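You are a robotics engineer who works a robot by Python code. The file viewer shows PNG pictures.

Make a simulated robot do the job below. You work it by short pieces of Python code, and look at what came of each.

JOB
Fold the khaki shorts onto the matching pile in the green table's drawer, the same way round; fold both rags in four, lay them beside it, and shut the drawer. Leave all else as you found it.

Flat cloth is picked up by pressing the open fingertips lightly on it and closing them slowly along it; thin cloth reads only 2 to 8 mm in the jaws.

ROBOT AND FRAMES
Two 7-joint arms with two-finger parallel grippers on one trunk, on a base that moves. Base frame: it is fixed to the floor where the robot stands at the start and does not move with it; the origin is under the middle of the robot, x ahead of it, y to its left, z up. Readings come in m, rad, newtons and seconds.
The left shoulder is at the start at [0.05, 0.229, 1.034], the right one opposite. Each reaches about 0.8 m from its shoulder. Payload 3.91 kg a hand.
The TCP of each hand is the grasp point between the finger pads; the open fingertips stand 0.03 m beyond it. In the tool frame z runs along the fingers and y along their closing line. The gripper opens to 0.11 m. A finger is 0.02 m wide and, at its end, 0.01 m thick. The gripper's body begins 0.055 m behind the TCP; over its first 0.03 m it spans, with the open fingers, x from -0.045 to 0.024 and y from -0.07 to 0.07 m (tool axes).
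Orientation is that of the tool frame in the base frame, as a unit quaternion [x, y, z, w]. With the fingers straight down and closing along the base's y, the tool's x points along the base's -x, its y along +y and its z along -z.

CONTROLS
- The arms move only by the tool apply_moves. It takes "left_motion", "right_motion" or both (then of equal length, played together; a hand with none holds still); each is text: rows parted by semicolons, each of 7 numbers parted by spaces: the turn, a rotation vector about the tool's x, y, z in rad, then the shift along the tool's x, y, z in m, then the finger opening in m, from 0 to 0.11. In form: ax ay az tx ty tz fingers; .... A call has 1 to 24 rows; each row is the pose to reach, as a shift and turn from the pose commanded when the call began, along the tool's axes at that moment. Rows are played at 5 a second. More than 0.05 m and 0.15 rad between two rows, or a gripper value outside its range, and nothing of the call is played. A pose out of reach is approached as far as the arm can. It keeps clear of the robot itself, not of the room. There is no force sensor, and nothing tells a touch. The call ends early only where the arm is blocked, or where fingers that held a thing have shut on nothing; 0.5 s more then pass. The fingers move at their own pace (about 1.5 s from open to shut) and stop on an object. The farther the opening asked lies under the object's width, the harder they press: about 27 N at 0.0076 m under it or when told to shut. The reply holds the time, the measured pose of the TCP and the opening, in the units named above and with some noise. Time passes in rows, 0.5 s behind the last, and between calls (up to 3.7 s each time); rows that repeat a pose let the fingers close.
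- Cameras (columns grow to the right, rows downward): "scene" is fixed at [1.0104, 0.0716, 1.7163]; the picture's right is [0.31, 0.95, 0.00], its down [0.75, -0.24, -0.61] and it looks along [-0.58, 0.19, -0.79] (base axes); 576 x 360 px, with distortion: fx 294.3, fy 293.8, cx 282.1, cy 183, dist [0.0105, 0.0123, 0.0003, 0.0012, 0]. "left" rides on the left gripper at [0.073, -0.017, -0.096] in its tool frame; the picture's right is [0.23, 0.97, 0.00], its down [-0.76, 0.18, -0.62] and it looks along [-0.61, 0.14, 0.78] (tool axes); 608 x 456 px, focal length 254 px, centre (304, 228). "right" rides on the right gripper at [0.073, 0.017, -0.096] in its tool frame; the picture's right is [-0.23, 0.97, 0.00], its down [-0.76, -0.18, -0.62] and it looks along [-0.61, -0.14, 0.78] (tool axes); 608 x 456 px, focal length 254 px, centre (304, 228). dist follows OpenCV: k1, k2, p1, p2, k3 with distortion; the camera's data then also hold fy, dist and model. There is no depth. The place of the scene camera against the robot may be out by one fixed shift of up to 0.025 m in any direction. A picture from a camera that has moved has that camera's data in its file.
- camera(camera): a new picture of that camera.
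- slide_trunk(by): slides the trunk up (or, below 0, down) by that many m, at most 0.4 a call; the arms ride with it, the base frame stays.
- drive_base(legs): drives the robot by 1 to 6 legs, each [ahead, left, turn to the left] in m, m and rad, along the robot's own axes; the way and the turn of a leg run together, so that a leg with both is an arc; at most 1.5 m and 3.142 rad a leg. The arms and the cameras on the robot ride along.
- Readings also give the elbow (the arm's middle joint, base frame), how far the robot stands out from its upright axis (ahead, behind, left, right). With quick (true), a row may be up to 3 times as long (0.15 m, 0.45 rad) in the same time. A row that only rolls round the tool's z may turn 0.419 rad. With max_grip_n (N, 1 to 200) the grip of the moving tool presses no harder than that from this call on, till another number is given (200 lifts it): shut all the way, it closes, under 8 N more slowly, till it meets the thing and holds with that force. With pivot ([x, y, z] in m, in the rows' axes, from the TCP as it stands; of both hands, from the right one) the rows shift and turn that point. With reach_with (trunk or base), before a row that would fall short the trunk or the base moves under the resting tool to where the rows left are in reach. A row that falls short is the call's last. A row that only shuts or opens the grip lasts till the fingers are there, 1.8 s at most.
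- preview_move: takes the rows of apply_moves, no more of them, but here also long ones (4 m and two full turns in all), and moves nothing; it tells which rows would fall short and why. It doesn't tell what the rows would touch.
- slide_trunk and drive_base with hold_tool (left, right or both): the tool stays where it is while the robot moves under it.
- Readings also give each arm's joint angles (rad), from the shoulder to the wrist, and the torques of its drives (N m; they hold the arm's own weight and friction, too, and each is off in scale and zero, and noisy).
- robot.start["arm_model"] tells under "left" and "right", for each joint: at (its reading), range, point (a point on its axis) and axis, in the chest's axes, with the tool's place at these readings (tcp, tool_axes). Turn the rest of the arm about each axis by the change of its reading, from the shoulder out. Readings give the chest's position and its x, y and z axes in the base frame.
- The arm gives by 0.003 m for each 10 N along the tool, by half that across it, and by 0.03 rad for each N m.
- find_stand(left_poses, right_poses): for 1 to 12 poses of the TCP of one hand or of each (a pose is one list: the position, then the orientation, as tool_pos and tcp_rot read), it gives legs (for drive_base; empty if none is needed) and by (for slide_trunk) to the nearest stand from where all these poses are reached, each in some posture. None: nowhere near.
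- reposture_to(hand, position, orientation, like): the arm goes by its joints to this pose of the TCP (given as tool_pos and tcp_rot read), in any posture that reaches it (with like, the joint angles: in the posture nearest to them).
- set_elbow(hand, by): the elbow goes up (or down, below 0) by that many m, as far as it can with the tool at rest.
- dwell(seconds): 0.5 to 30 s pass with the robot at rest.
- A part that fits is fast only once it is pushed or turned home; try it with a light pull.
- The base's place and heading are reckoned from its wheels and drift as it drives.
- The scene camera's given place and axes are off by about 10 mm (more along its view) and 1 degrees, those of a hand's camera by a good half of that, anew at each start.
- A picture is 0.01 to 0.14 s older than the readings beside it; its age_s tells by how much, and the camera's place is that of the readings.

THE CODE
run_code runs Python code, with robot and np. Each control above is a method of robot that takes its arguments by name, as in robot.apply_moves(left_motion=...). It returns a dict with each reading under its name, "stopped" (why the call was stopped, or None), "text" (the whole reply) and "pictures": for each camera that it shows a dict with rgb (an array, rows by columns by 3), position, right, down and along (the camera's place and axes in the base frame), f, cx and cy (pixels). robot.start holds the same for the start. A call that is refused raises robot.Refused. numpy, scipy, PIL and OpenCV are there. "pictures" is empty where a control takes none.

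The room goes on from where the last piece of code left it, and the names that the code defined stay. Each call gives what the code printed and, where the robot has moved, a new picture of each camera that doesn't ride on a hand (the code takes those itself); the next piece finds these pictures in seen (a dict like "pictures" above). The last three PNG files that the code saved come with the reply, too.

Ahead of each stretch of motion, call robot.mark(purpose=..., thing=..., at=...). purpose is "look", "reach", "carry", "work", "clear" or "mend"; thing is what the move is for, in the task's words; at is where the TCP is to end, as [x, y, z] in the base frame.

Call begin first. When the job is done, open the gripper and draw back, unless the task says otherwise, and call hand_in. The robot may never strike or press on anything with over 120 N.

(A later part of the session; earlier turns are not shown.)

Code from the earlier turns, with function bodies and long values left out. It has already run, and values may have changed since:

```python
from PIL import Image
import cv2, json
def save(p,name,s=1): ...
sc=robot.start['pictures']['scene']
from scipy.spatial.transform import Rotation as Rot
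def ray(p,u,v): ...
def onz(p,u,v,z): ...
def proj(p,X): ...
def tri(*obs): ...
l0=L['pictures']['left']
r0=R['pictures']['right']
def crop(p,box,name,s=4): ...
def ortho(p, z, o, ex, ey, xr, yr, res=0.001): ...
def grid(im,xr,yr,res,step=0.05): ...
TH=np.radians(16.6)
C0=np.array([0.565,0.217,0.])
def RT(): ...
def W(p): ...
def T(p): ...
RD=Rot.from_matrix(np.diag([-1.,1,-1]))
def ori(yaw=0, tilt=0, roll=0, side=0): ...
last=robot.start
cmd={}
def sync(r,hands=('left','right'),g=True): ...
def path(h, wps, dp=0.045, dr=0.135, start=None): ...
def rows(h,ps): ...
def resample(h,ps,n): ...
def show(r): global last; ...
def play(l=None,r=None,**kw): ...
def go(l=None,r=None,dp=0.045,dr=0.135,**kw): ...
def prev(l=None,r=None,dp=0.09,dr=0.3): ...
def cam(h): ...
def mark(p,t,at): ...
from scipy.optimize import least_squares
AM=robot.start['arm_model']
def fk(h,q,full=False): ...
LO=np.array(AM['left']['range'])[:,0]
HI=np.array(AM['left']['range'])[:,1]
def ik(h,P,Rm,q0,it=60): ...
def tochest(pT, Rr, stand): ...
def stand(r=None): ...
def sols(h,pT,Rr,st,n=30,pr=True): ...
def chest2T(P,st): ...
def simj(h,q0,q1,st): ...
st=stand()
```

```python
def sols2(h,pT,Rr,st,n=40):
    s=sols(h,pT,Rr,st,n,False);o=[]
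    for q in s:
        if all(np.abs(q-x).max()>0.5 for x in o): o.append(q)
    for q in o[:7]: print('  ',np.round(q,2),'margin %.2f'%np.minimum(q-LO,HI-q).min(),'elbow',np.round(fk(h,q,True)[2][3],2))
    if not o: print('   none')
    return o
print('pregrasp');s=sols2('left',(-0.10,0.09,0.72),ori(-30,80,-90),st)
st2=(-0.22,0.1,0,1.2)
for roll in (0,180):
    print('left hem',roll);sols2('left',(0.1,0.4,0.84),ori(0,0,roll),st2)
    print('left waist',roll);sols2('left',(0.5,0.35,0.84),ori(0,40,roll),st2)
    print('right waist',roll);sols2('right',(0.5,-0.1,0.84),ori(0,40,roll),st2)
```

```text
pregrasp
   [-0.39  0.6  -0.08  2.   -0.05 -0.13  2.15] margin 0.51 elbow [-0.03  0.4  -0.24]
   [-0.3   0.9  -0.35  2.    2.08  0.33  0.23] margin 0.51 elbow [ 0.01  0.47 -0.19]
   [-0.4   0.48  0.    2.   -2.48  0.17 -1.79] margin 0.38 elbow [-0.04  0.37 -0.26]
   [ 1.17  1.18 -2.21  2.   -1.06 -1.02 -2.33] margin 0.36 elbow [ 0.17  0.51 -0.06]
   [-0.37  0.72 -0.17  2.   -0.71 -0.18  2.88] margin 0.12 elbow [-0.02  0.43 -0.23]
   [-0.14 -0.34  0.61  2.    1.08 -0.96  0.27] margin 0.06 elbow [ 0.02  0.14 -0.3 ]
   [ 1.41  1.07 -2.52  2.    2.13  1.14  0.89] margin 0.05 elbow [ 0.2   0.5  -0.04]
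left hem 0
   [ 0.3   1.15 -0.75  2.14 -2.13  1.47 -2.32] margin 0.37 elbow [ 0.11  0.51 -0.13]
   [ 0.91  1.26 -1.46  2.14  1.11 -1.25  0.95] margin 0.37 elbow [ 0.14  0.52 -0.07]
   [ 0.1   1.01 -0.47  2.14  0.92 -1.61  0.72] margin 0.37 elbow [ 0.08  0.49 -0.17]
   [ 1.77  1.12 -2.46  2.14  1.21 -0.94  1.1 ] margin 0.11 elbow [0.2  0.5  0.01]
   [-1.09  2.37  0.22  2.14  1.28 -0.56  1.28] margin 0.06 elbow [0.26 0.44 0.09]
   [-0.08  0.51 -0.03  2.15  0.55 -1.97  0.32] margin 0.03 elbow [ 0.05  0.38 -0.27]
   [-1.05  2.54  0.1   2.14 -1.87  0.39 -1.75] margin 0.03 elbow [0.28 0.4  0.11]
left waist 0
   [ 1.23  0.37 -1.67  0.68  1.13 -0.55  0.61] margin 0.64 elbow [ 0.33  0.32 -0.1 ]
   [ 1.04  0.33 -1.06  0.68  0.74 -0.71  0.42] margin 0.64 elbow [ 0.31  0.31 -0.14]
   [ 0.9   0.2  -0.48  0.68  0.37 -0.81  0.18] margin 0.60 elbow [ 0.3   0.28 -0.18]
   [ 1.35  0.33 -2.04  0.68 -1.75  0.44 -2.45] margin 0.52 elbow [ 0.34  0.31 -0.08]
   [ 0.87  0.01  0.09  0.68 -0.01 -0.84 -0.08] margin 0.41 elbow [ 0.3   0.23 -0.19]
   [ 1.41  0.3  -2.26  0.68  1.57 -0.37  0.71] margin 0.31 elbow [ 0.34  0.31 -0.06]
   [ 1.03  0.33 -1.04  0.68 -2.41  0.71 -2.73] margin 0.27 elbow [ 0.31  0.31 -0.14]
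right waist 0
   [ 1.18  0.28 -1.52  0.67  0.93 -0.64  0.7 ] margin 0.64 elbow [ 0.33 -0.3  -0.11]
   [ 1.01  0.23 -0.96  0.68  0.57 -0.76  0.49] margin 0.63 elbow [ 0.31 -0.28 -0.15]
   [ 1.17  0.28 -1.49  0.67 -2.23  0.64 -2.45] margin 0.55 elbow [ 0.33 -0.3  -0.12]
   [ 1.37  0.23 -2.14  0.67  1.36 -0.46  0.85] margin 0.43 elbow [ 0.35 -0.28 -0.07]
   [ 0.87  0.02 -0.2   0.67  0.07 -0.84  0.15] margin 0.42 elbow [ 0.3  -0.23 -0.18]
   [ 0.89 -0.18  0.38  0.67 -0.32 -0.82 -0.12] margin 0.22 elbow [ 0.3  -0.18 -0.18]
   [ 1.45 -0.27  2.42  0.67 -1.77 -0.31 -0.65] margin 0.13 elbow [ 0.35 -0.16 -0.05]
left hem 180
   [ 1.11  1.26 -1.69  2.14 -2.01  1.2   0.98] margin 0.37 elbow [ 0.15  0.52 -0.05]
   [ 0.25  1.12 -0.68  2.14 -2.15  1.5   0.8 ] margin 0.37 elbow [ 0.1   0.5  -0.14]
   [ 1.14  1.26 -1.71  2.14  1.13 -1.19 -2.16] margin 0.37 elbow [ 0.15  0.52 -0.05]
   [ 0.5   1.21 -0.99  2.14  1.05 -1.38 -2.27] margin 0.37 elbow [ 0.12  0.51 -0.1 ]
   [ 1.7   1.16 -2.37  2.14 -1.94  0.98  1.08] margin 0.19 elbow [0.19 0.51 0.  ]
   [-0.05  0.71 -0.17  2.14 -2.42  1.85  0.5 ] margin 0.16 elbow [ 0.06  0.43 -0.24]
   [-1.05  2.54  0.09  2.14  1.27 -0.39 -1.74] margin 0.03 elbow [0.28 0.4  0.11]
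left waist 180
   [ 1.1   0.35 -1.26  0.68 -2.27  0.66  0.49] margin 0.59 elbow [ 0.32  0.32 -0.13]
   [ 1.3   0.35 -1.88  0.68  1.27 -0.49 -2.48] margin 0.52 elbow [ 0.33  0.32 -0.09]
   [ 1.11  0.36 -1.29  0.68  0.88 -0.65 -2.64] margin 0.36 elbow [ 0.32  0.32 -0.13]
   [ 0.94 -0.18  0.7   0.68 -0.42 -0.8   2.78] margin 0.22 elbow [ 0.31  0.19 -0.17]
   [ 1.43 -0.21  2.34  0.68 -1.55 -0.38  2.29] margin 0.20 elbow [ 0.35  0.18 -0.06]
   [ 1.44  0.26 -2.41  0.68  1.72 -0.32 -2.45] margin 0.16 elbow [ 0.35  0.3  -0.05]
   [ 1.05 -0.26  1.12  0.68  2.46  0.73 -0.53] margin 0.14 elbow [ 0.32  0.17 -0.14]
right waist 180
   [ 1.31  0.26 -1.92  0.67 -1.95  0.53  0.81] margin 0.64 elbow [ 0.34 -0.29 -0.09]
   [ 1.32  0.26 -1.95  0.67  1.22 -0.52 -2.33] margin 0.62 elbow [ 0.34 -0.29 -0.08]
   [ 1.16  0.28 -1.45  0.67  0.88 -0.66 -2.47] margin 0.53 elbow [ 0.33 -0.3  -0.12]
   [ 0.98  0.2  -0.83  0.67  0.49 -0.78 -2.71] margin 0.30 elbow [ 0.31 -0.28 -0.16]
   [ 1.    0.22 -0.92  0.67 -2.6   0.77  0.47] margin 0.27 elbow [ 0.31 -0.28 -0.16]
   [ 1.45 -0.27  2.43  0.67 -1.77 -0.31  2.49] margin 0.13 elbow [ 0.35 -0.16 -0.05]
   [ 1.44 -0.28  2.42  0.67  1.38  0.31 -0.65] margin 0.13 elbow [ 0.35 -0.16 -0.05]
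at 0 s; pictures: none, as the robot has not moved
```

```python
def repo(h,pT,Rr,like=None):
    kw={} if like is None else dict(like=[float(x) for x in like])
    r=robot.reposture_to(hand=h,position=[float(x) for x in W(pT)],orientation=[float(x) for x in Rr.as_quat()],**kw)
    cmd[h][0]=W(pT);cmd[h][1]=Rr
    ex=[x for x in r['text'].split('\n') if x.split(':')[0] not in r]
    if ex: print(ex)
    show(r);return r
mark('reach','drawer handle',(0.04,0.0,0.70))
r=repo('left',(-0.09,0.08,0.72),ori(-30,80,-90),[-0.1,0.95,-0.55,2.0,1.8,0.3,0.4])
l1=cam('left');save(l1,'l.png',2)
```

```text
t 2.7 stopped None base [0.0022, -0.005, -0.002] chest z 1.035
 left T[-0.0902  0.0794  0.7197] err [-0.0002 -0.0006 -0.0003] rot err 0.004 g 0.1099 q [-0.02  1.04 -0.71  1.97  2.06  0.52  0.39] elb [-0.41  0.41  0.87]
 right T[-0.1703 -0.2532  0.913 ] err [0.     0.0001 0.0001] rot err 0.000 g 0.1099 q [ 1.6   0.42 -1.4   1.58 -1.54  1.76 -1.97] elb [-0.37 -0.47  1.05]
at 3 s; pictures: scene, l.png
```

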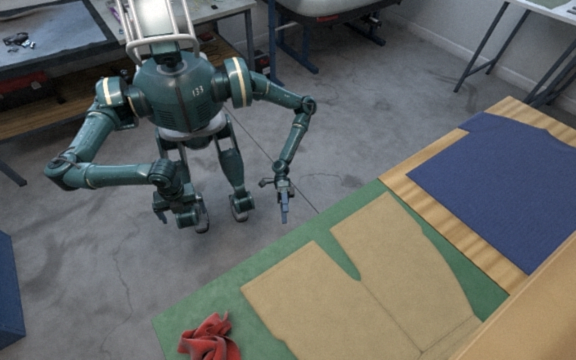

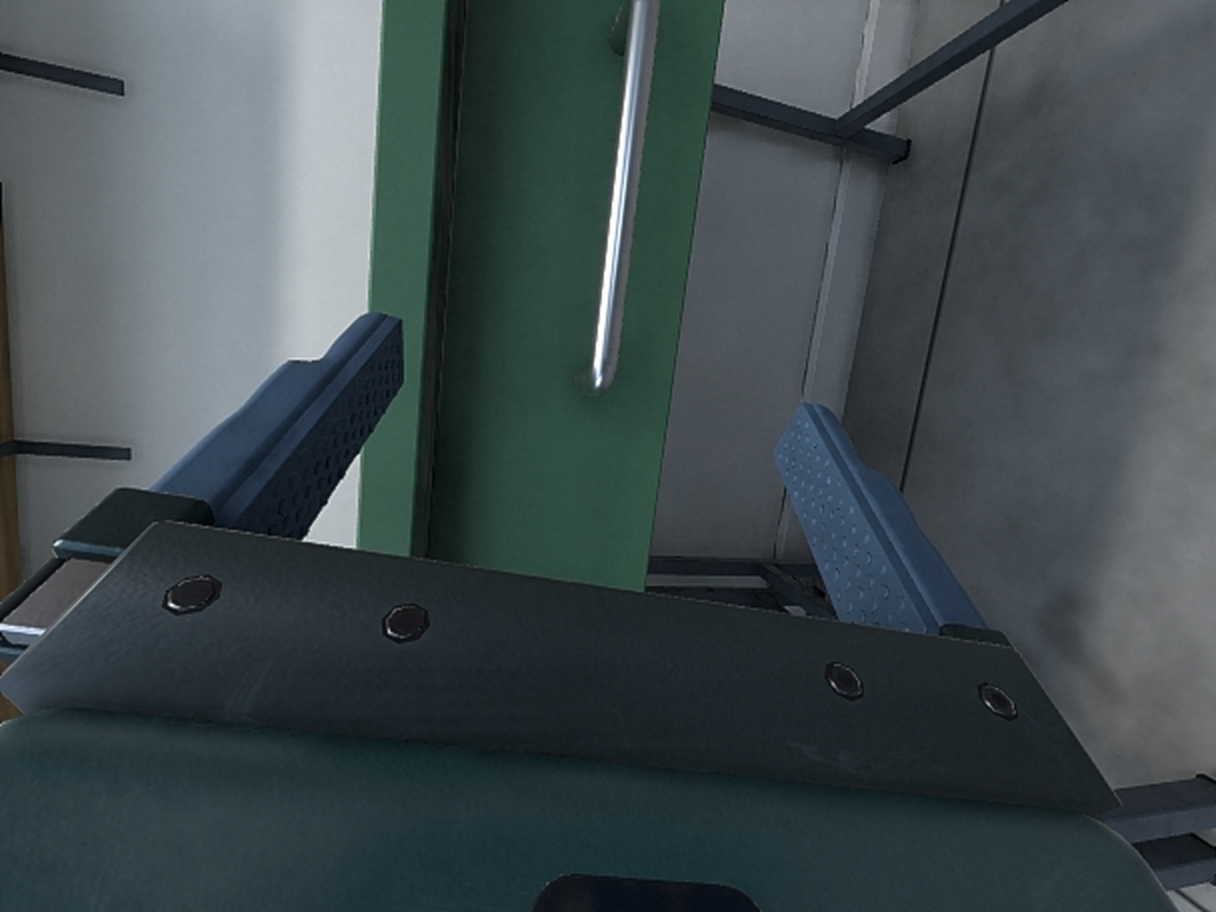

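```python
def plane(p,a,b):
    o,d1=ray(p,*a);_,d2=ray(p,*b);n=np.cross(d1,d2);n/=np.linalg.norm(n)
    return T(o),RT().inv().apply(n)
def line_at_v(pls,v):
    A=np.array([[n[0],n[2]] for o,n in pls]);b=np.array([n@o-n[1]*v for o,n in pls])
    x=np.linalg.lstsq(A,b,rcond=None)[0];return x,A@x-b
edge=[plane(l1,(383/2,0),(357/2,545/2)),plane(l0,(1816/3,150+364/3),(10/3,150+432/3)),plane(r0,(220+1550/4,80+512/4),(220+320/4,80+915/4))]
bar=[plane(l1,(643/2,20/2),(604/2,370/2)),plane(l0,(290/3,150+210/3),(590/3,150+193/3)),plane(r0,(220+1050/4,80+392/4),(220+1550/4,80+183/4))]
bot=[plane(l1,(724/2,0),(644/2,590/2)),plane(l0,(0,150+237/3),(1320/3,150+170/3)),plane(r0,(220+310/4,80+694/4),(220+755/4,80+517/4))]
und=[plane(l1,(446/2,0),(411/2,555/2)),plane(l0,(0,150+380/3),(1755/3,150+309/3)),plane(r0,(220+105/4,80+940/4),(220+1550/4,80+436/4))]
for n,pl in (('edge',edge),('bar',bar),('drawer bottom',bot),('under edge',und)):
    for v in (-0.1,0,0.2): print(n,v,*line_at_v(pl,v))
X,e=tri((l1,585/2,378/2),(l0,652/3,150+268/3));print('handle foot L',T(X),e)
X,e=tri((l1,601/2,382/2),(l0,622/3,150+200/3));print('handle bend L',T(X),e)
def onu(p,a,b,u):
    o,d=ray(p,a,b);o=T(o);d=RT().inv().apply(d);return o+d*(u-o[0])/d[0]
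print('wall foot',T(onz(l1,915/2,20/2,0)),T(onz(l1,845/2,420/2,0)),'rear leg',T(onz(l1,908/2,150/2,0)))
for u in (0.7,0.8): print('bracket',onu(l1,124/2,88/2,u),onu(l1,130/2,454/2,u),onu(l1,5/2,446/2,u))
```

```text
edge -0.1 [0.036  0.7941] [ 0.0001 -0.0037  0.0038]
edge 0 [0.036 0.795] [ 0.0001 -0.0039  0.004 ]
edge 0.2 [0.0362 0.7968] [ 0.0002 -0.0043  0.0044]
bar -0.1 [0.0236 0.6928] [ 0.0005  0.0029 -0.0033]
bar 0 [0.023  0.6933] [ 0.0005  0.003  -0.0034]
bar 0.2 [0.0218 0.6943] [ 0.0005  0.0031 -0.0035]
drawer bottom -0.1 [0.0682 0.6399] [ 0.0007  0.0042 -0.0049]
drawer bottom 0 [0.069  0.6404] [ 0.0009  0.0049 -0.0057]
drawer bottom 0.2 [0.0705 0.6415] [ 0.0011  0.0063 -0.0073]
under edge -0.1 [0.036  0.7712] [ 0.0003  0.0037 -0.0039]
under edge 0 [0.0361 0.772 ] [ 0.0003  0.0038 -0.004 ]
under edge 0.2 [0.0361 0.7735] [ 0.0003  0.0039 -0.0041]
handle foot L [0.0609 0.0645 0.6927] [0.000542605914590469, 0.0005426059145903474]
handle bend L [0.0226 0.0644 0.6942] [0.0006139808478587409, 0.0006139808478587494]
wall foot [ 0.6818 -0.6542  0.    ] [0.6747 0.0932 0.    ] rear leg [ 0.6392 -0.4134  0.    ]
bracket [ 0.7    -0.2497  1.2233] [0.7    0.2526 1.2295] [0.7    0.251  1.3745]
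bracket [ 0.8    -0.2842  1.2752] [0.8    0.2736 1.2821] [0.8    0.2718 1.4432]
at 3 s; pictures: none, as the robot has not moved
```

```python
Rh=ori(-30,82,-90)
_=prev(l=[((-0.02,0.015,0.700),Rh,0.055),((0.021,-0.008,0.693),None,0.05),((-0.26,-0.008,0.693),None,None)])
_=prev(r=[((-0.12,-0.20,1.15),ori(0,20),None)])
_=prev(r=[((-0.17,-0.20,1.15),ori(0,20),None)])
```

```text
every row is in reach
every row is in reach
every row is in reach
at 3 s; pictures: scene
```

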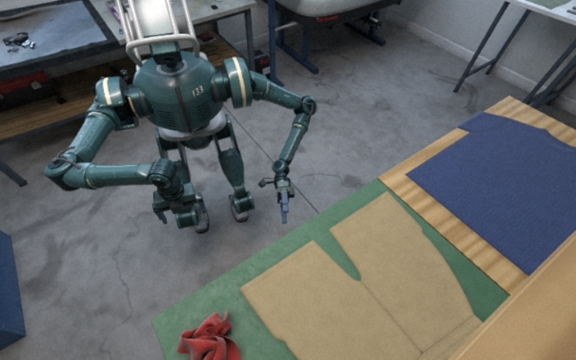

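```python
mark('reach','drawer handle',(0.021,-0.008,0.693))
r=go(l=[((-0.02,0.015,0.699),Rh,0.06,4),((0.021,-0.008,0.693),None,0.04,3)],r=[((-0.16,-0.20,1.16),ori(0,20),None)])
l2=cam('left');r1=cam('right');save(l2,'l.png',1.5)
Image.fromarray(r1['rgb'][::-1,::-1]).resize((1216,912),Image.LANCZOS).save('r.png')
```

```text
t 5.1 stopped None base [0.0022, -0.005, -0.002] chest z 1.035
 left T[ 0.02   -0.0072  0.6937] err [-0.001   0.0008  0.0007] rot err 0.005 g 0.0400 q [ 0.35  0.64 -0.79  1.49  2.07  0.34  0.28] elb [-0.34  0.3   0.8 ]
 right T[-0.16   -0.2006  1.1604] err [ 0.     -0.0006  0.0004] rot err 0.003 g 0.1099 q [ 2.16  0.26 -1.4   1.32 -1.33  1.77 -2.29] elb [-0.4  -0.41  1.21]
at 5 s; pictures: scene, l.png, r.png
```

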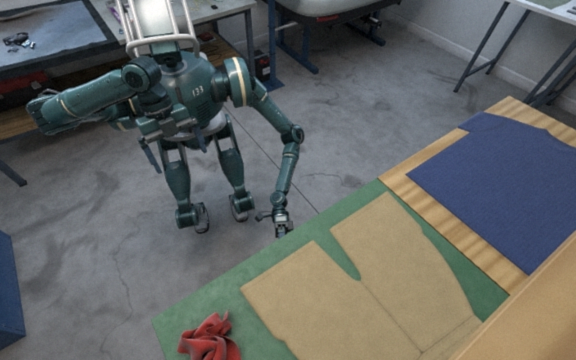

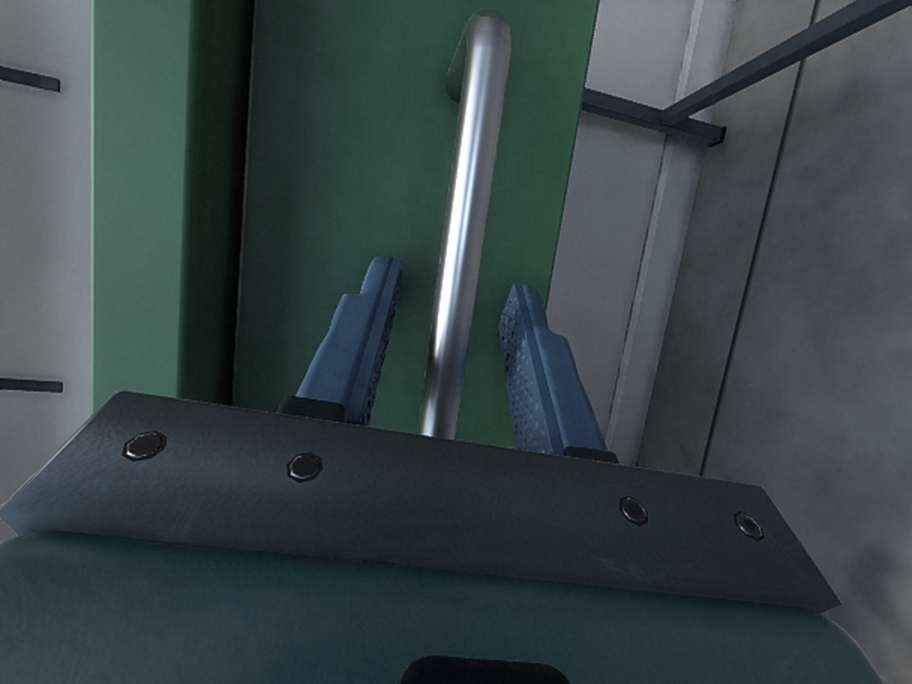

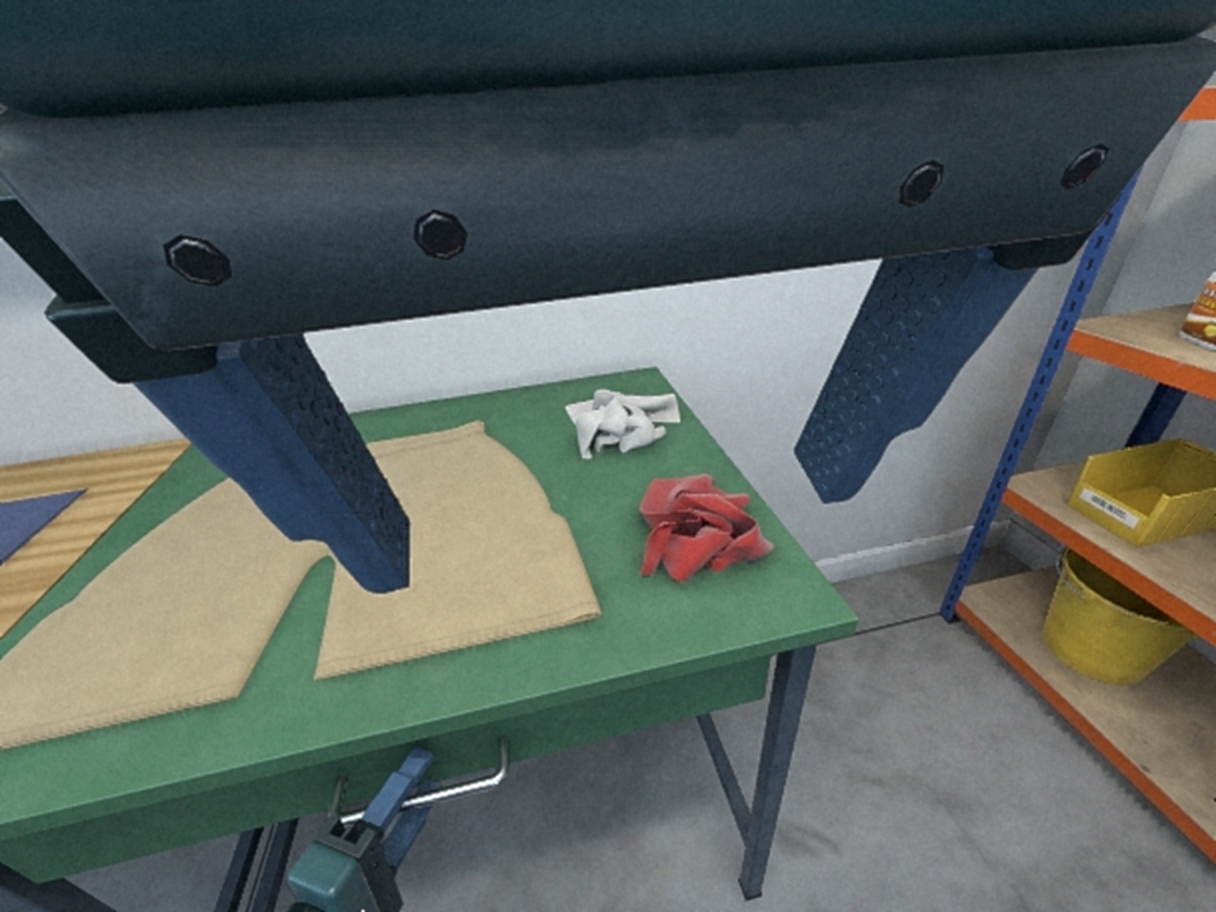

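```python
mark('work','drawer',(-0.25,-0.008,0.693))
ps=path('left',[(None,None,0.0,1)])+path('left',[((0.008,-0.008,0.693),None,0.0,1),((-0.02,-0.008,0.693),None,0.0,1),((-0.25,-0.008,0.693),None,0.0)],dp=0.03,start=(cmd['left'][0],cmd['left'][1],0.0))
r=play(l=ps)
r2=cam('right');s2=cam('scene');save(s2,'sc.png',2.5)
Image.fromarray(r2['rgb'][::-1,::-1]).resize((1216,912),Image.LANCZOS).save('r.png')
```

```text
t 8.4 stopped None base [0.0021, -0.0049, -0.002] chest z 1.034
 left T[-0.2423 -0.0075  0.698 ] err [0.0077 0.0005 0.005 ] rot err 0.030 g 0.0126 q [-0.23  0.77 -0.94  2.12  1.76  0.84  0.2 ] elb [-0.47  0.37  0.8 ]
 right T[-0.1588 -0.2004  1.1591] err [ 0.0012 -0.0004 -0.0009] rot err 0.004 g 0.1099 q [ 2.16  0.26 -1.4   1.32 -1.34  1.77 -2.29] elb [-0.4  -0.41  1.21]
at 8 s; pictures: scene, sc.png, r.png
```

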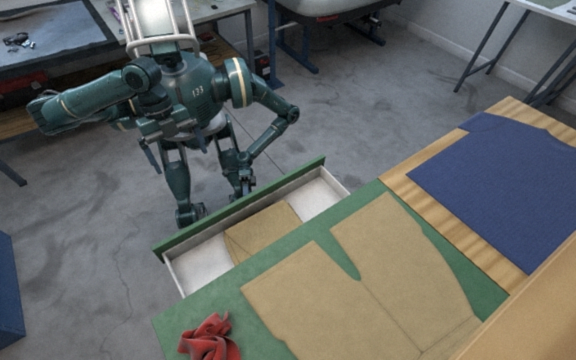

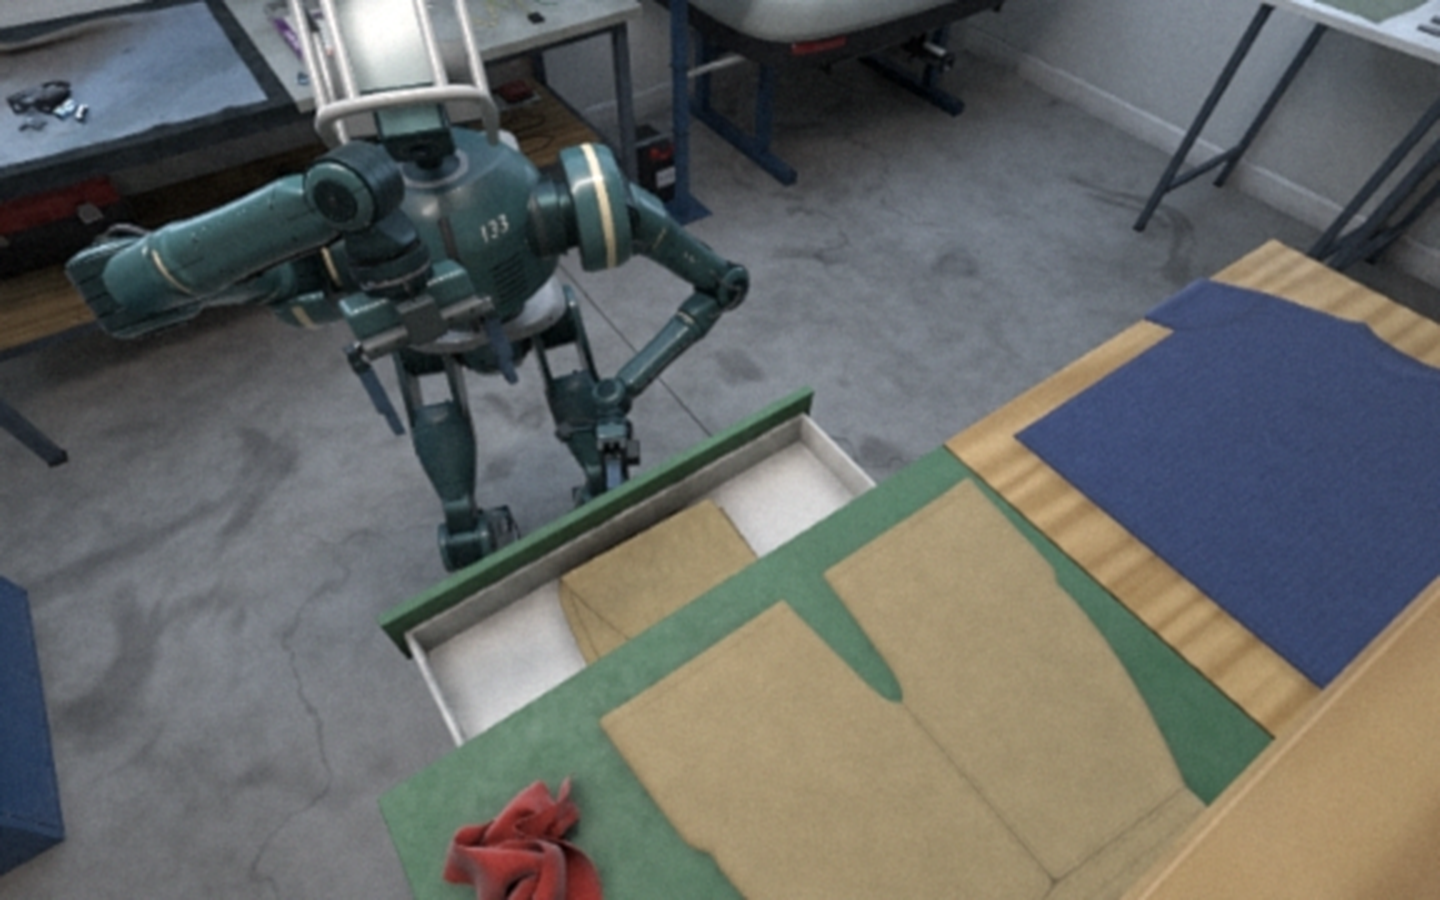

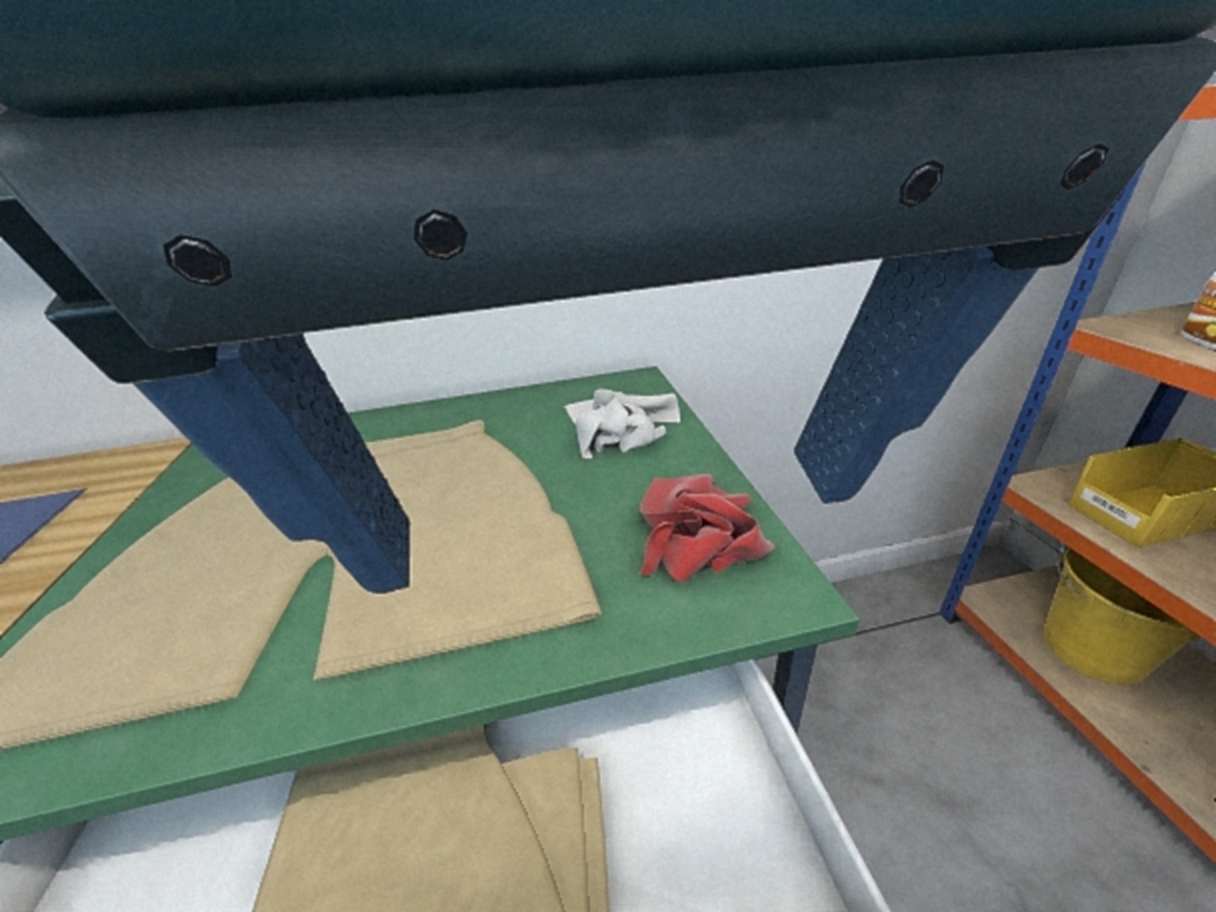

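```python
def camavg(h,n=6):
    ps=[cam(h) for _ in range(n)];p=dict(ps[-1])
    p['rgb']=np.mean([q['rgb'].astype(float) for q in ps],0).round().astype(np.uint8)
    p['position']=np.mean([q['position'] for q in ps],0)
    for k in ('right','down','along'):
        x=np.mean([q[k] for q in ps],0);p[k]=x/np.linalg.norm(x)
    return p
s2=camavg('scene',10);r2=camavg('right',6)
def top(p,z,ur,vr,res=0.001,name=None,step=0.05,gain=None):
    im=ortho(p,z,C0,RT().apply([1,0,0]),RT().apply([0,1,0]),ur,vr,res)
    if gain: im=np.clip((im.astype(float)-gain[0])*gain[1],0,255).astype(np.uint8)
    if step: im=grid(im,ur,vr,res,step)
    if name: Image.fromarray(im).save(name)
    return im
# calibrate scene camera against hand-camera points
def R1(u,v): return (608-u/2-0.5,456-v/2-0.5)
def F(p,u,v,z,s=2): return T(onz(p,608-u/s-0.5,456-v/s-0.5,z))
for n,(u,v) in dict(cornerR=(858,620),cornerRfar=(657,367),hemRR=(601,613),hemRi=(314,679),hemLi=(240,696),crotch=(326,555),waistR=(483,421),farL=(190,441)).items(): print(n,F(r1,u,v,0.795))
for n,(u,v) in dict(cornerR=(378,800),cornerL=(946,447),hemRR=(600,719),hemRi=(784,600),crotch=(899,701),hemLi=(824,573),hemLL=(969,478)).items():
    print(n,T(onz(sc,u/2.5-0.5,v/2.5-0.5,0.795)))
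crop(s2,(140,140,370,310),'a.png',7)
top(r2,0.675,(-0.15,0.25),(-0.45,0.4),0.0007,'b.png')
```

```text
cornerR [ 0.0279 -0.4715  0.795 ]
cornerRfar [ 0.7313 -0.4792  0.795 ]
hemRR [ 0.11   -0.2237  0.795 ]
hemRi [0.1104 0.068  0.795 ]
hemLi [0.1105 0.1362 0.795 ]
crotch [0.3046 0.1024 0.795 ]
waistR [ 0.6143 -0.1038  0.795 ]
farL [0.7419 0.4543 0.795 ]
cornerR [-0.004  -0.4623  0.795 ]
cornerL [-0.0053  0.4645  0.795 ]
hemRR [ 0.0606 -0.2047  0.795 ]
hemRi [0.0614 0.0842 0.795 ]
crotch [0.253  0.1171 0.795 ]
hemLi [0.0601 0.1568 0.795 ]
hemLL [0.0585 0.4489 0.795 ]
at 8 s; pictures: a.png, b.png
```

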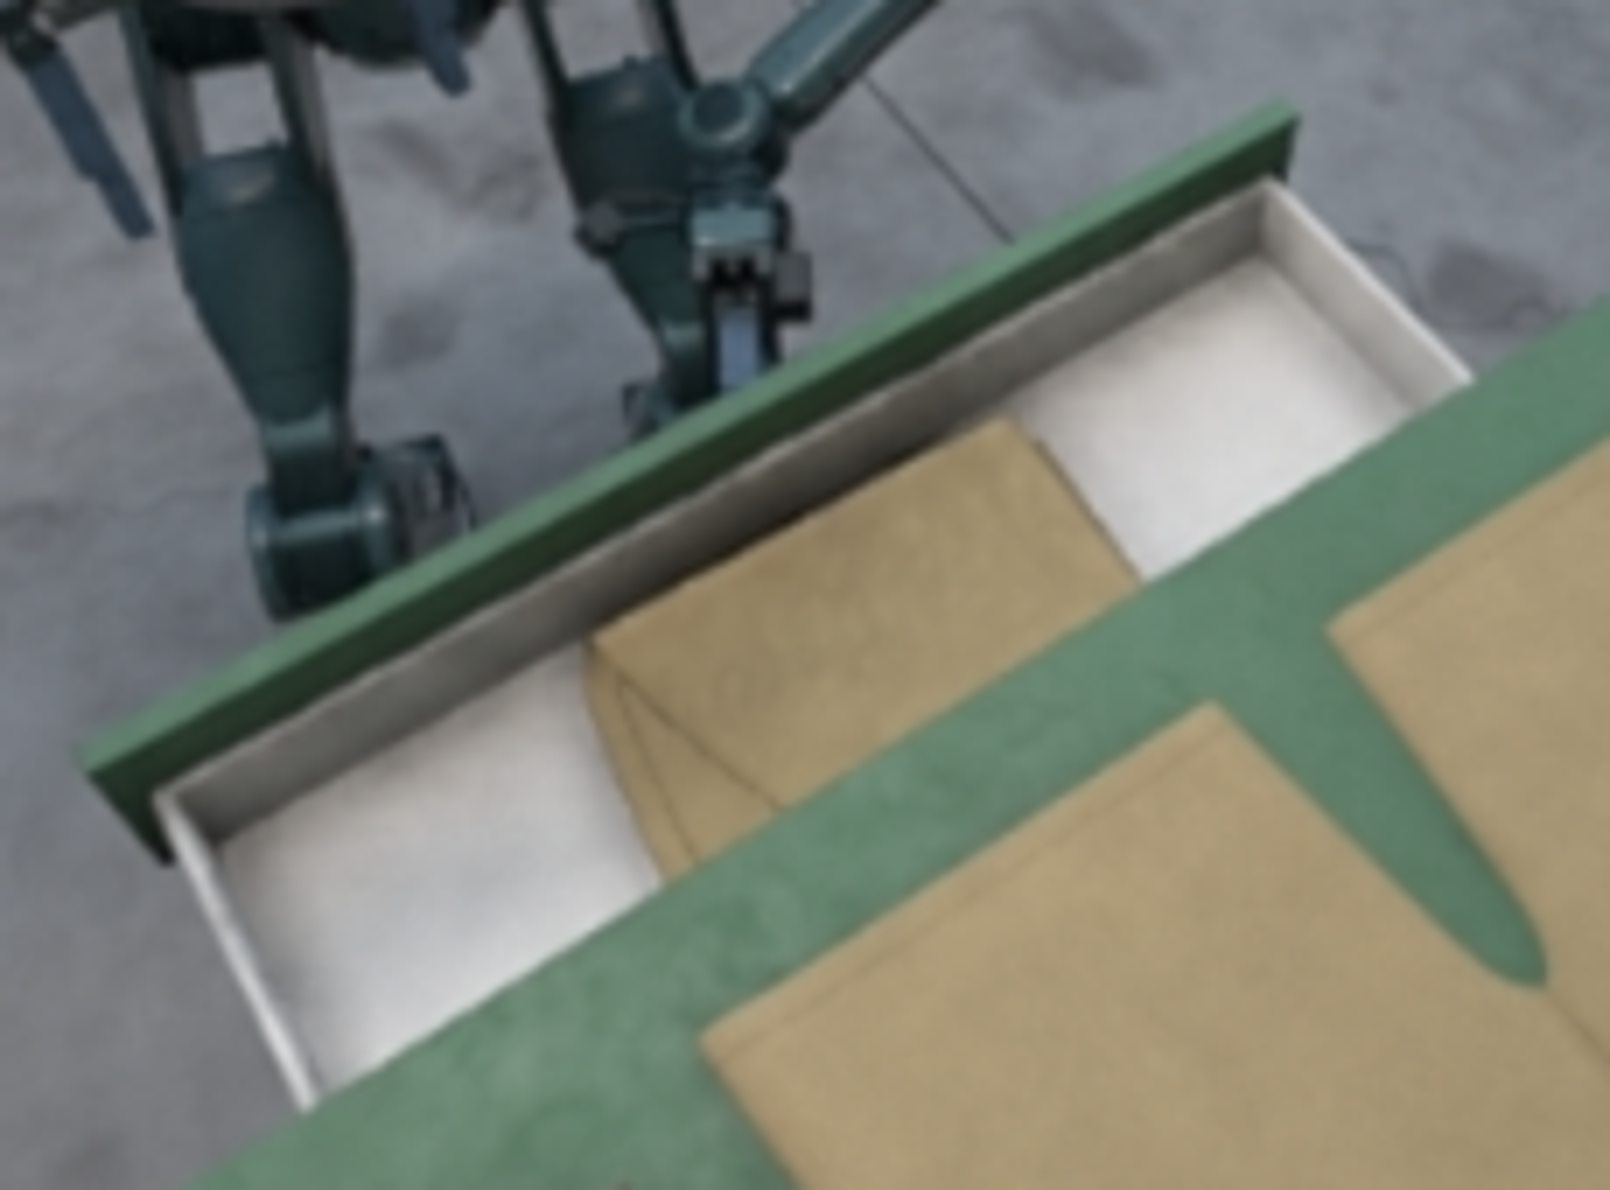

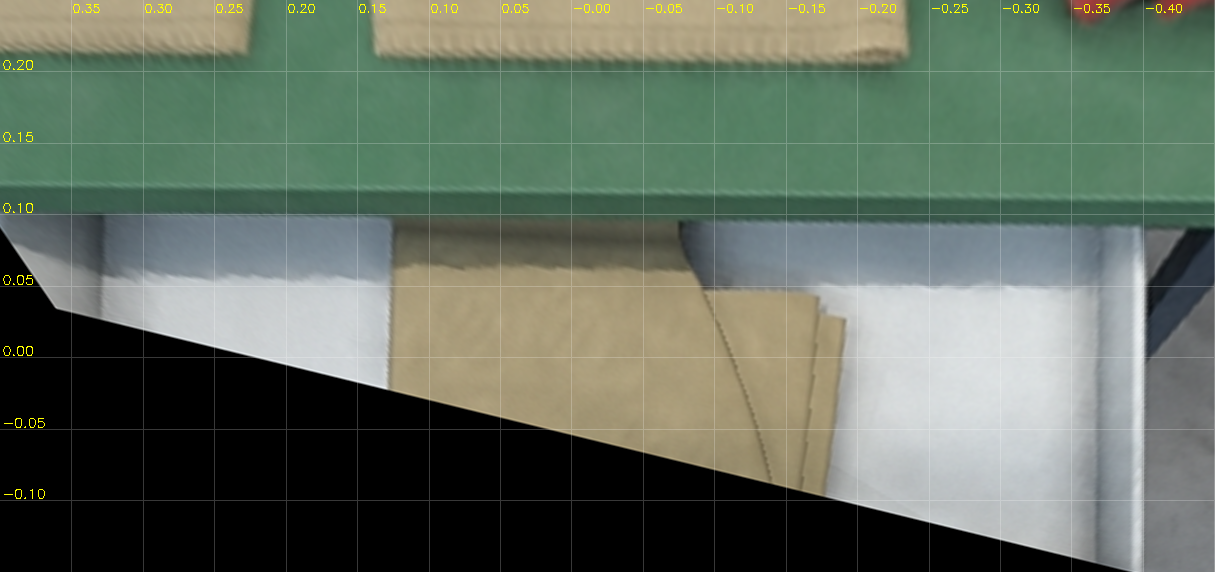

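```python
def adj(p,d):
    # d: 3 shift, 3 rot, in camera axes
    q=dict(p);M=np.array([p['right'],p['down'],p['along']]).T
    U,_,Vt=np.linalg.svd(M);M=U@Vt
    q['position']=p['position']+M@d[:3];M=M@Rot.from_rotvec(d[3:6]).as_matrix()
    q['right'],q['down'],q['along']=M.T;return q
def px(u,v,s,ox=0,oy=0): return (ox+u/s-0.5,oy+v/s-0.5)
def fl(u,v,s=2): return (608-u/s-0.5,456-v/s-0.5)
views=dict(sc=(sc,0),l0=(l0,1),l1=(l1,1),l2=(l2,1),r0=(r0,2),r1=(r1,2))
pts_obs=[('cR','sc',px(84,678,4,130,150)),('cL','sc',px(990,111,4,130,150)),('hRR','sc',px(439,551,4,130,150)),('hRi','sc',px(734,359,4,130,150)),('hLi','sc',px(798,317,4,130,150)),('hLL','sc',px(1032,163,4,130,150)),('cr','sc',px(920,523,4,130,150)),
('cR','r1',fl(858,620)),('hRR','r1',fl(600,611)),('hRi','r1',fl(314,678)),('hLi','r1',fl(240,694)),('cr','r1',fl(328,555)),('cRf','r1',fl(657,367)),
('cL','l0',px(1816,364,3,0,150)),('hLL','l0',px(1640,524,3,0,150)),
('fL','l0',px(652,268,3,0,150)),('fL','l1',px(585,378,2)),('fL','r1',fl(343,779)),
('fR','l1',px(619,40,2)),('fR','l2',px(459,80,1.5)),('fR','r1',fl(503,741)),
('gR','l0',px(208,183,1.5)),('gR','r0',px(298,262,4,220,80)),('gR','r1',fl(750,893)),
('gL','l0',px(559,154,1.5)),('gL','r0',px(797,22,1.5)),('gB','l1',px(908,150,2)),('gB','l2',px(723,135,1.5))]
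lines_obs=[('edge','l1',px(383,0,2)),('edge','l1',px(357,545,2)),('edge','l0',px(10,432,3,0,150)),('edge','l0',px(770,404,3,0,150)),('edge','r0',px(1550,512,4,220,80)),('edge','r0',px(320,915,4,220,80)),('edge','l2',px(92,10,1.5)),('edge','l2',px(93,410,1.5)),('edge','r1',fl(0,824)),
('bar','l1',px(643,20,2)),('bar','l1',px(604,370,2)),('bar','l0',px(290,210,3,0,150)),('bar','l0',px(590,193,3,0,150)),('bar','r0',px(1050,392,4,220,80)),('bar','r0',px(1550,183,4,220,80)),('bar','l2',px(486,60,1.5)),('bar','l2',px(440,430,1.5)),('bar','r1',fl(470,786))]
names=sorted({o[0] for o in pts_obs})
P0=dict(cR=(0.03,-0.47,0.795),cL=(0.03,0.45,0.795),hRR=(0.11,-0.22,0.8),hRi=(0.11,0.07,0.8),hLi=(0.11,0.14,0.8),hLL=(0.11,0.43,0.8),cr=(0.3,0.1,0.8),cRf=(0.73,-0.47,0.795),fL=(0.06,0.065,0.693),fR=(0.06,-0.09,0.693),gR=(0.06,-0.43,0),gL=(0.06,0.41,0),gB=(0.68,-0.42,0))
def resid(x):
    D=x[:18].reshape(3,6);ue,ze,ub,zb,yw=x[18:23];P=dict(zip(names,x[23:].reshape(-1,3)));out=[]
    V={k:adj(p,D[i]) for k,(p,i) in views.items()}
    for n,k,uv in pts_obs: out+=list((proj(V[k],W(P[n]))[0]-uv)/(1.0 if n[0]!='g' else 1.5))
    for n,k,uv in lines_obs:
        a,z=(ue,ze) if n=='edge' else (ub,zb)
        o,d=ray(V[k],*uv);A=W((a,0,z));e=RT().apply([yw,1,0]);nn=np.cross(A-o,e);nn/=np.linalg.norm(nn);out.append(nn@d*254/0.8)
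    for n in ('cR','cL'): out+=[(P[n][0]-ue-yw*P[n][1])/0.001,(P[n][2]-ze)/0.001]
    out+=[(P['cRf'][2]-ze)/0.001,(P['cRf'][1]-P['cR'][1]+yw*0.7)/0.002]
    for n in ('hRR','hRi','hLi','hLL','cr'): out.append((P[n][2]-ze-0.004)/0.002)
    for n in ('gR','gL','gB'): out.append(P[n][2]/0.004)
    for n in ('fL','fR'): out.append((P[n][2]-zb)/0.001)
    out+=list(D[0]/np.array([.02,.02,.02,.015,.015,.015]))+list(D[1]/np.array([.004]*3+[.008]*3))+list(D[2]/np.array([.004]*3+[.008]*3))
    return np.array(out)
x0=np.r_[np.zeros(18),0.036,0.795,0.023,0.693,0,np.array([P0[n] for n in names]).ravel()]
sol=least_squares(resid,x0,loss='soft_l1');x=sol.x
DC=dict(zip(('scene','left','right'),x[:18].reshape(3,6)));print(DC,x[18:23]);print(dict(zip(names,x[23:].reshape(-1,3).round(4).tolist())));print(np.round(resid(x),1))
im=Image.fromarray(r2['rgb'][::-1,::-1]).crop((100,340,340,456));a=np.clip((np.array(im).astype(float)-30)*1.6,0,255).astype(np.uint8);Image.fromarray(a).resize((1680,812),Image.BICUBIC).save('a.png')
```

```text
{'scene': array([ 0.0059,  0.0222,  0.0069, -0.0135,  0.0013,  0.0016]), 'left': array([-0.001 ,  0.002 , -0.0013,  0.0088, -0.0101, -0.003 ]), 'right': array([ 0.0006, -0.0033,  0.0017,  0.0018,  0.0078, -0.0098])} [ 0.0271  0.7983  0.0143  0.6991 -0.0009]
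{'cL': [0.0269, 0.4305, 0.7983], 'cR': [0.0274, -0.4654, 0.7981], 'cRf': [0.718, -0.4646, 0.7983], 'cr': [0.2834, 0.0967, 0.802], 'fL': [0.0533, 0.0632, 0.6992], 'fR': [0.0524, -0.0967, 0.6998], 'gB': [0.6604, -0.4323, -0.0], 'gL': [0.0642, 0.4004, -0.0004], 'gR': [0.0647, -0.4292, -0.0007], 'hLL': [0.0979, 0.4147, 0.8033], 'hLi': [0.0972, 0.1314, 0.8023], 'hRR': [0.0992, -0.2178, 0.8037], 'hRi': [0.0968, 0.0642, 0.8023]}
[-0.1 -0.5 -0.5 -0.1  0.1  1.1  0.2 -0.2 -0.2  0.2  0.3  0.3  0.1 -0.4  0.1  0.5  0.1 -0.8 -0.1 -0.   0.1  0.  -0.2  0.2 -0.2  0.2  0.  -0.1 -0.
 -0.2  0.1 -0.1  0.1 -0.2  0.2  0.1  0.6 -2.1  0.1  0.8  0.   0.6 -0.6 -0.1  0.3  0.   0.4  0.1 -0.5  1.8 -0.  -1.2  0.1 -0.2 -0.1  0.2 -0.5  0.5
 -0.4  0.1  0.7 -0.4  0.  -0.1 -0.6 -0.1  0.3  0.1 -0.4  0.6 -0.2  0.4 -1.1  0.5 -0.1 -0.2  0.2  0.  -0.   0.1  0.7  0.  -0.   0.5 -0.1 -0.2 -0.1
 -0.   0.1  0.7  0.3  1.1  0.3 -0.9  0.1  0.1 -0.3  0.5 -0.3  1.1 -1.3 -0.4  0.1 -0.8  0.4  0.2  1.  -1.2]
at 8 s; pictures: a.png
```

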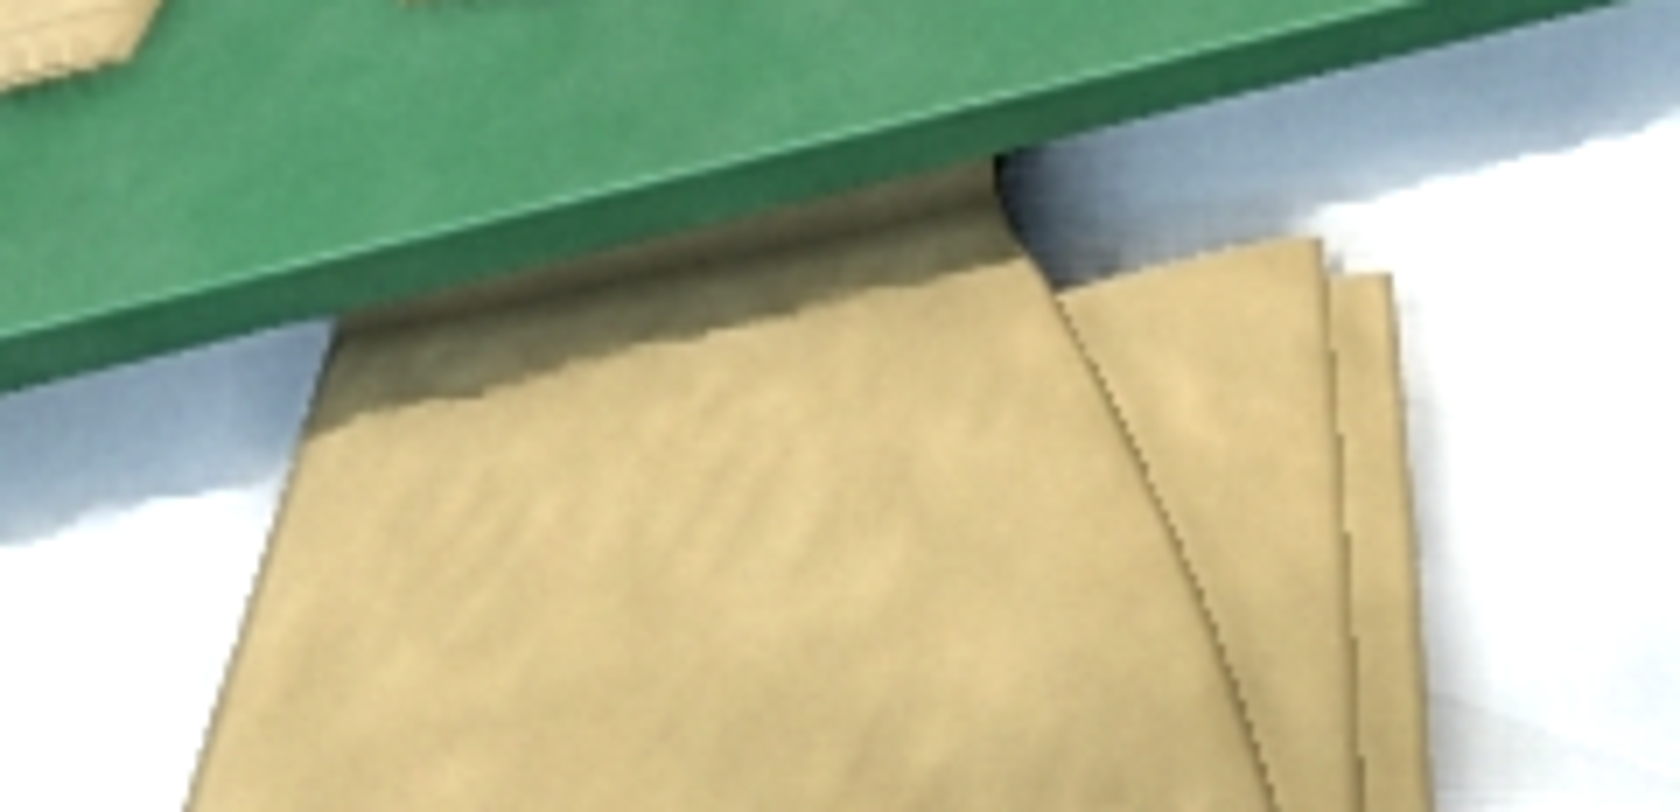

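```python
_cam=cam
def cam(h): return adj(_cam(h),DC[h])
S2=adj(s2,DC['scene']);R2=adj(r2,DC['right']);R1c=adj(r1,DC['right'])
# drawer side wall & floor
def sp(u,v): return px(u,v,7,140,140)
for n,a,b in (('right wall top',(sp(160,795),sp(312,1110)),(fl(752,665),fl(886,912))),('right floor edge',(sp(222,850),sp(335,1095)),(fl(735,670),fl(852,912))),('pile left edge',(sp(1008,418),sp(1138,582)),(fl(297,772),fl(255,912))),('pile curve',(sp(594,640),sp(785,808)),(fl(530,830),fl(562,912))),('hem1 side',(sp(620,682),sp(700,862)),(fl(578,750),fl(589,912))),('hem2 side',(sp(590,720),sp(660,885)),(fl(598,760),fl(608,912)))):
    pl=[plane(S2,*a),plane(R2,*b)]
    for u in (-0.08,):
        A=np.array([[nn[1],nn[2]] for o,nn in pl]);bb=np.array([nn@o-nn[0]*u for o,nn in pl]);print(n,np.linalg.solve(A,bb))
for z in (0.66,0.68,0.70):
    print(z,'fold R',T(onz(S2,*sp(594,640),z)),'fold L',T(onz(S2,*sp(1008,418),z)),'hem',T(onz(R2,*fl(577,747),z)),T(onz(R2,*fl(597,758),z)),'floor corners',T(onz(S2,*sp(222,850),z)),T(onz(S2,*sp(1262,250),z)))
for z in (0.75,0.765): print('front top',T(onz(S2,*sp(72,750),z)),T(onz(S2,*sp(88,775),z)),T(onz(S2,*sp(1298,118),z)))
top(R1c,0.802,(0,0.75),(-0.5,0.5),0.0008,'a.png')
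top(S2,0.802,(0,0.75),(-0.5,0.5),0.0008,'b.png')
```

```text
right wall top [-0.3742  0.7228]
right floor edge [-0.3652  0.6832]
pile left edge [0.1129 0.696 ]
pile curve [-0.1333  0.6963]
hem1 side [-0.15    0.5189]
hem2 side [-0.1836  0.7984]
0.66 fold R [-0.1764 -0.1483  0.66  ] fold L [-0.168   0.1282  0.66  ] hem [ 0.0484 -0.1703  0.66  ] [ 0.0317 -0.1894  0.66  ] floor corners [-0.1777 -0.3664  0.66  ] [-0.1824  0.3364  0.66  ]
0.68 fold R [-0.1653 -0.1507  0.68  ] fold L [-0.157   0.1205  0.68  ] hem [ 0.0375 -0.1707  0.68  ] [ 0.0214 -0.1892  0.68  ] floor corners [-0.1666 -0.3645  0.68  ] [-0.1711  0.3247  0.68  ]
0.7 fold R [-0.1542 -0.153   0.7   ] fold L [-0.1461  0.1129  0.7   ] hem [ 0.0265 -0.1712  0.7   ] [ 0.011  -0.1889  0.7   ] floor corners [-0.1554 -0.3627  0.7   ] [-0.1599  0.3131  0.7   ]
front top [-0.2187 -0.3992  0.75  ] [-0.2014 -0.3973  0.75  ] [-0.2005  0.3676  0.75  ]
front top [-0.2089 -0.3972  0.765 ] [-0.1919 -0.3953  0.765 ] [-0.191   0.3576  0.765 ]
at 8 s; pictures: a.png, b.png
```

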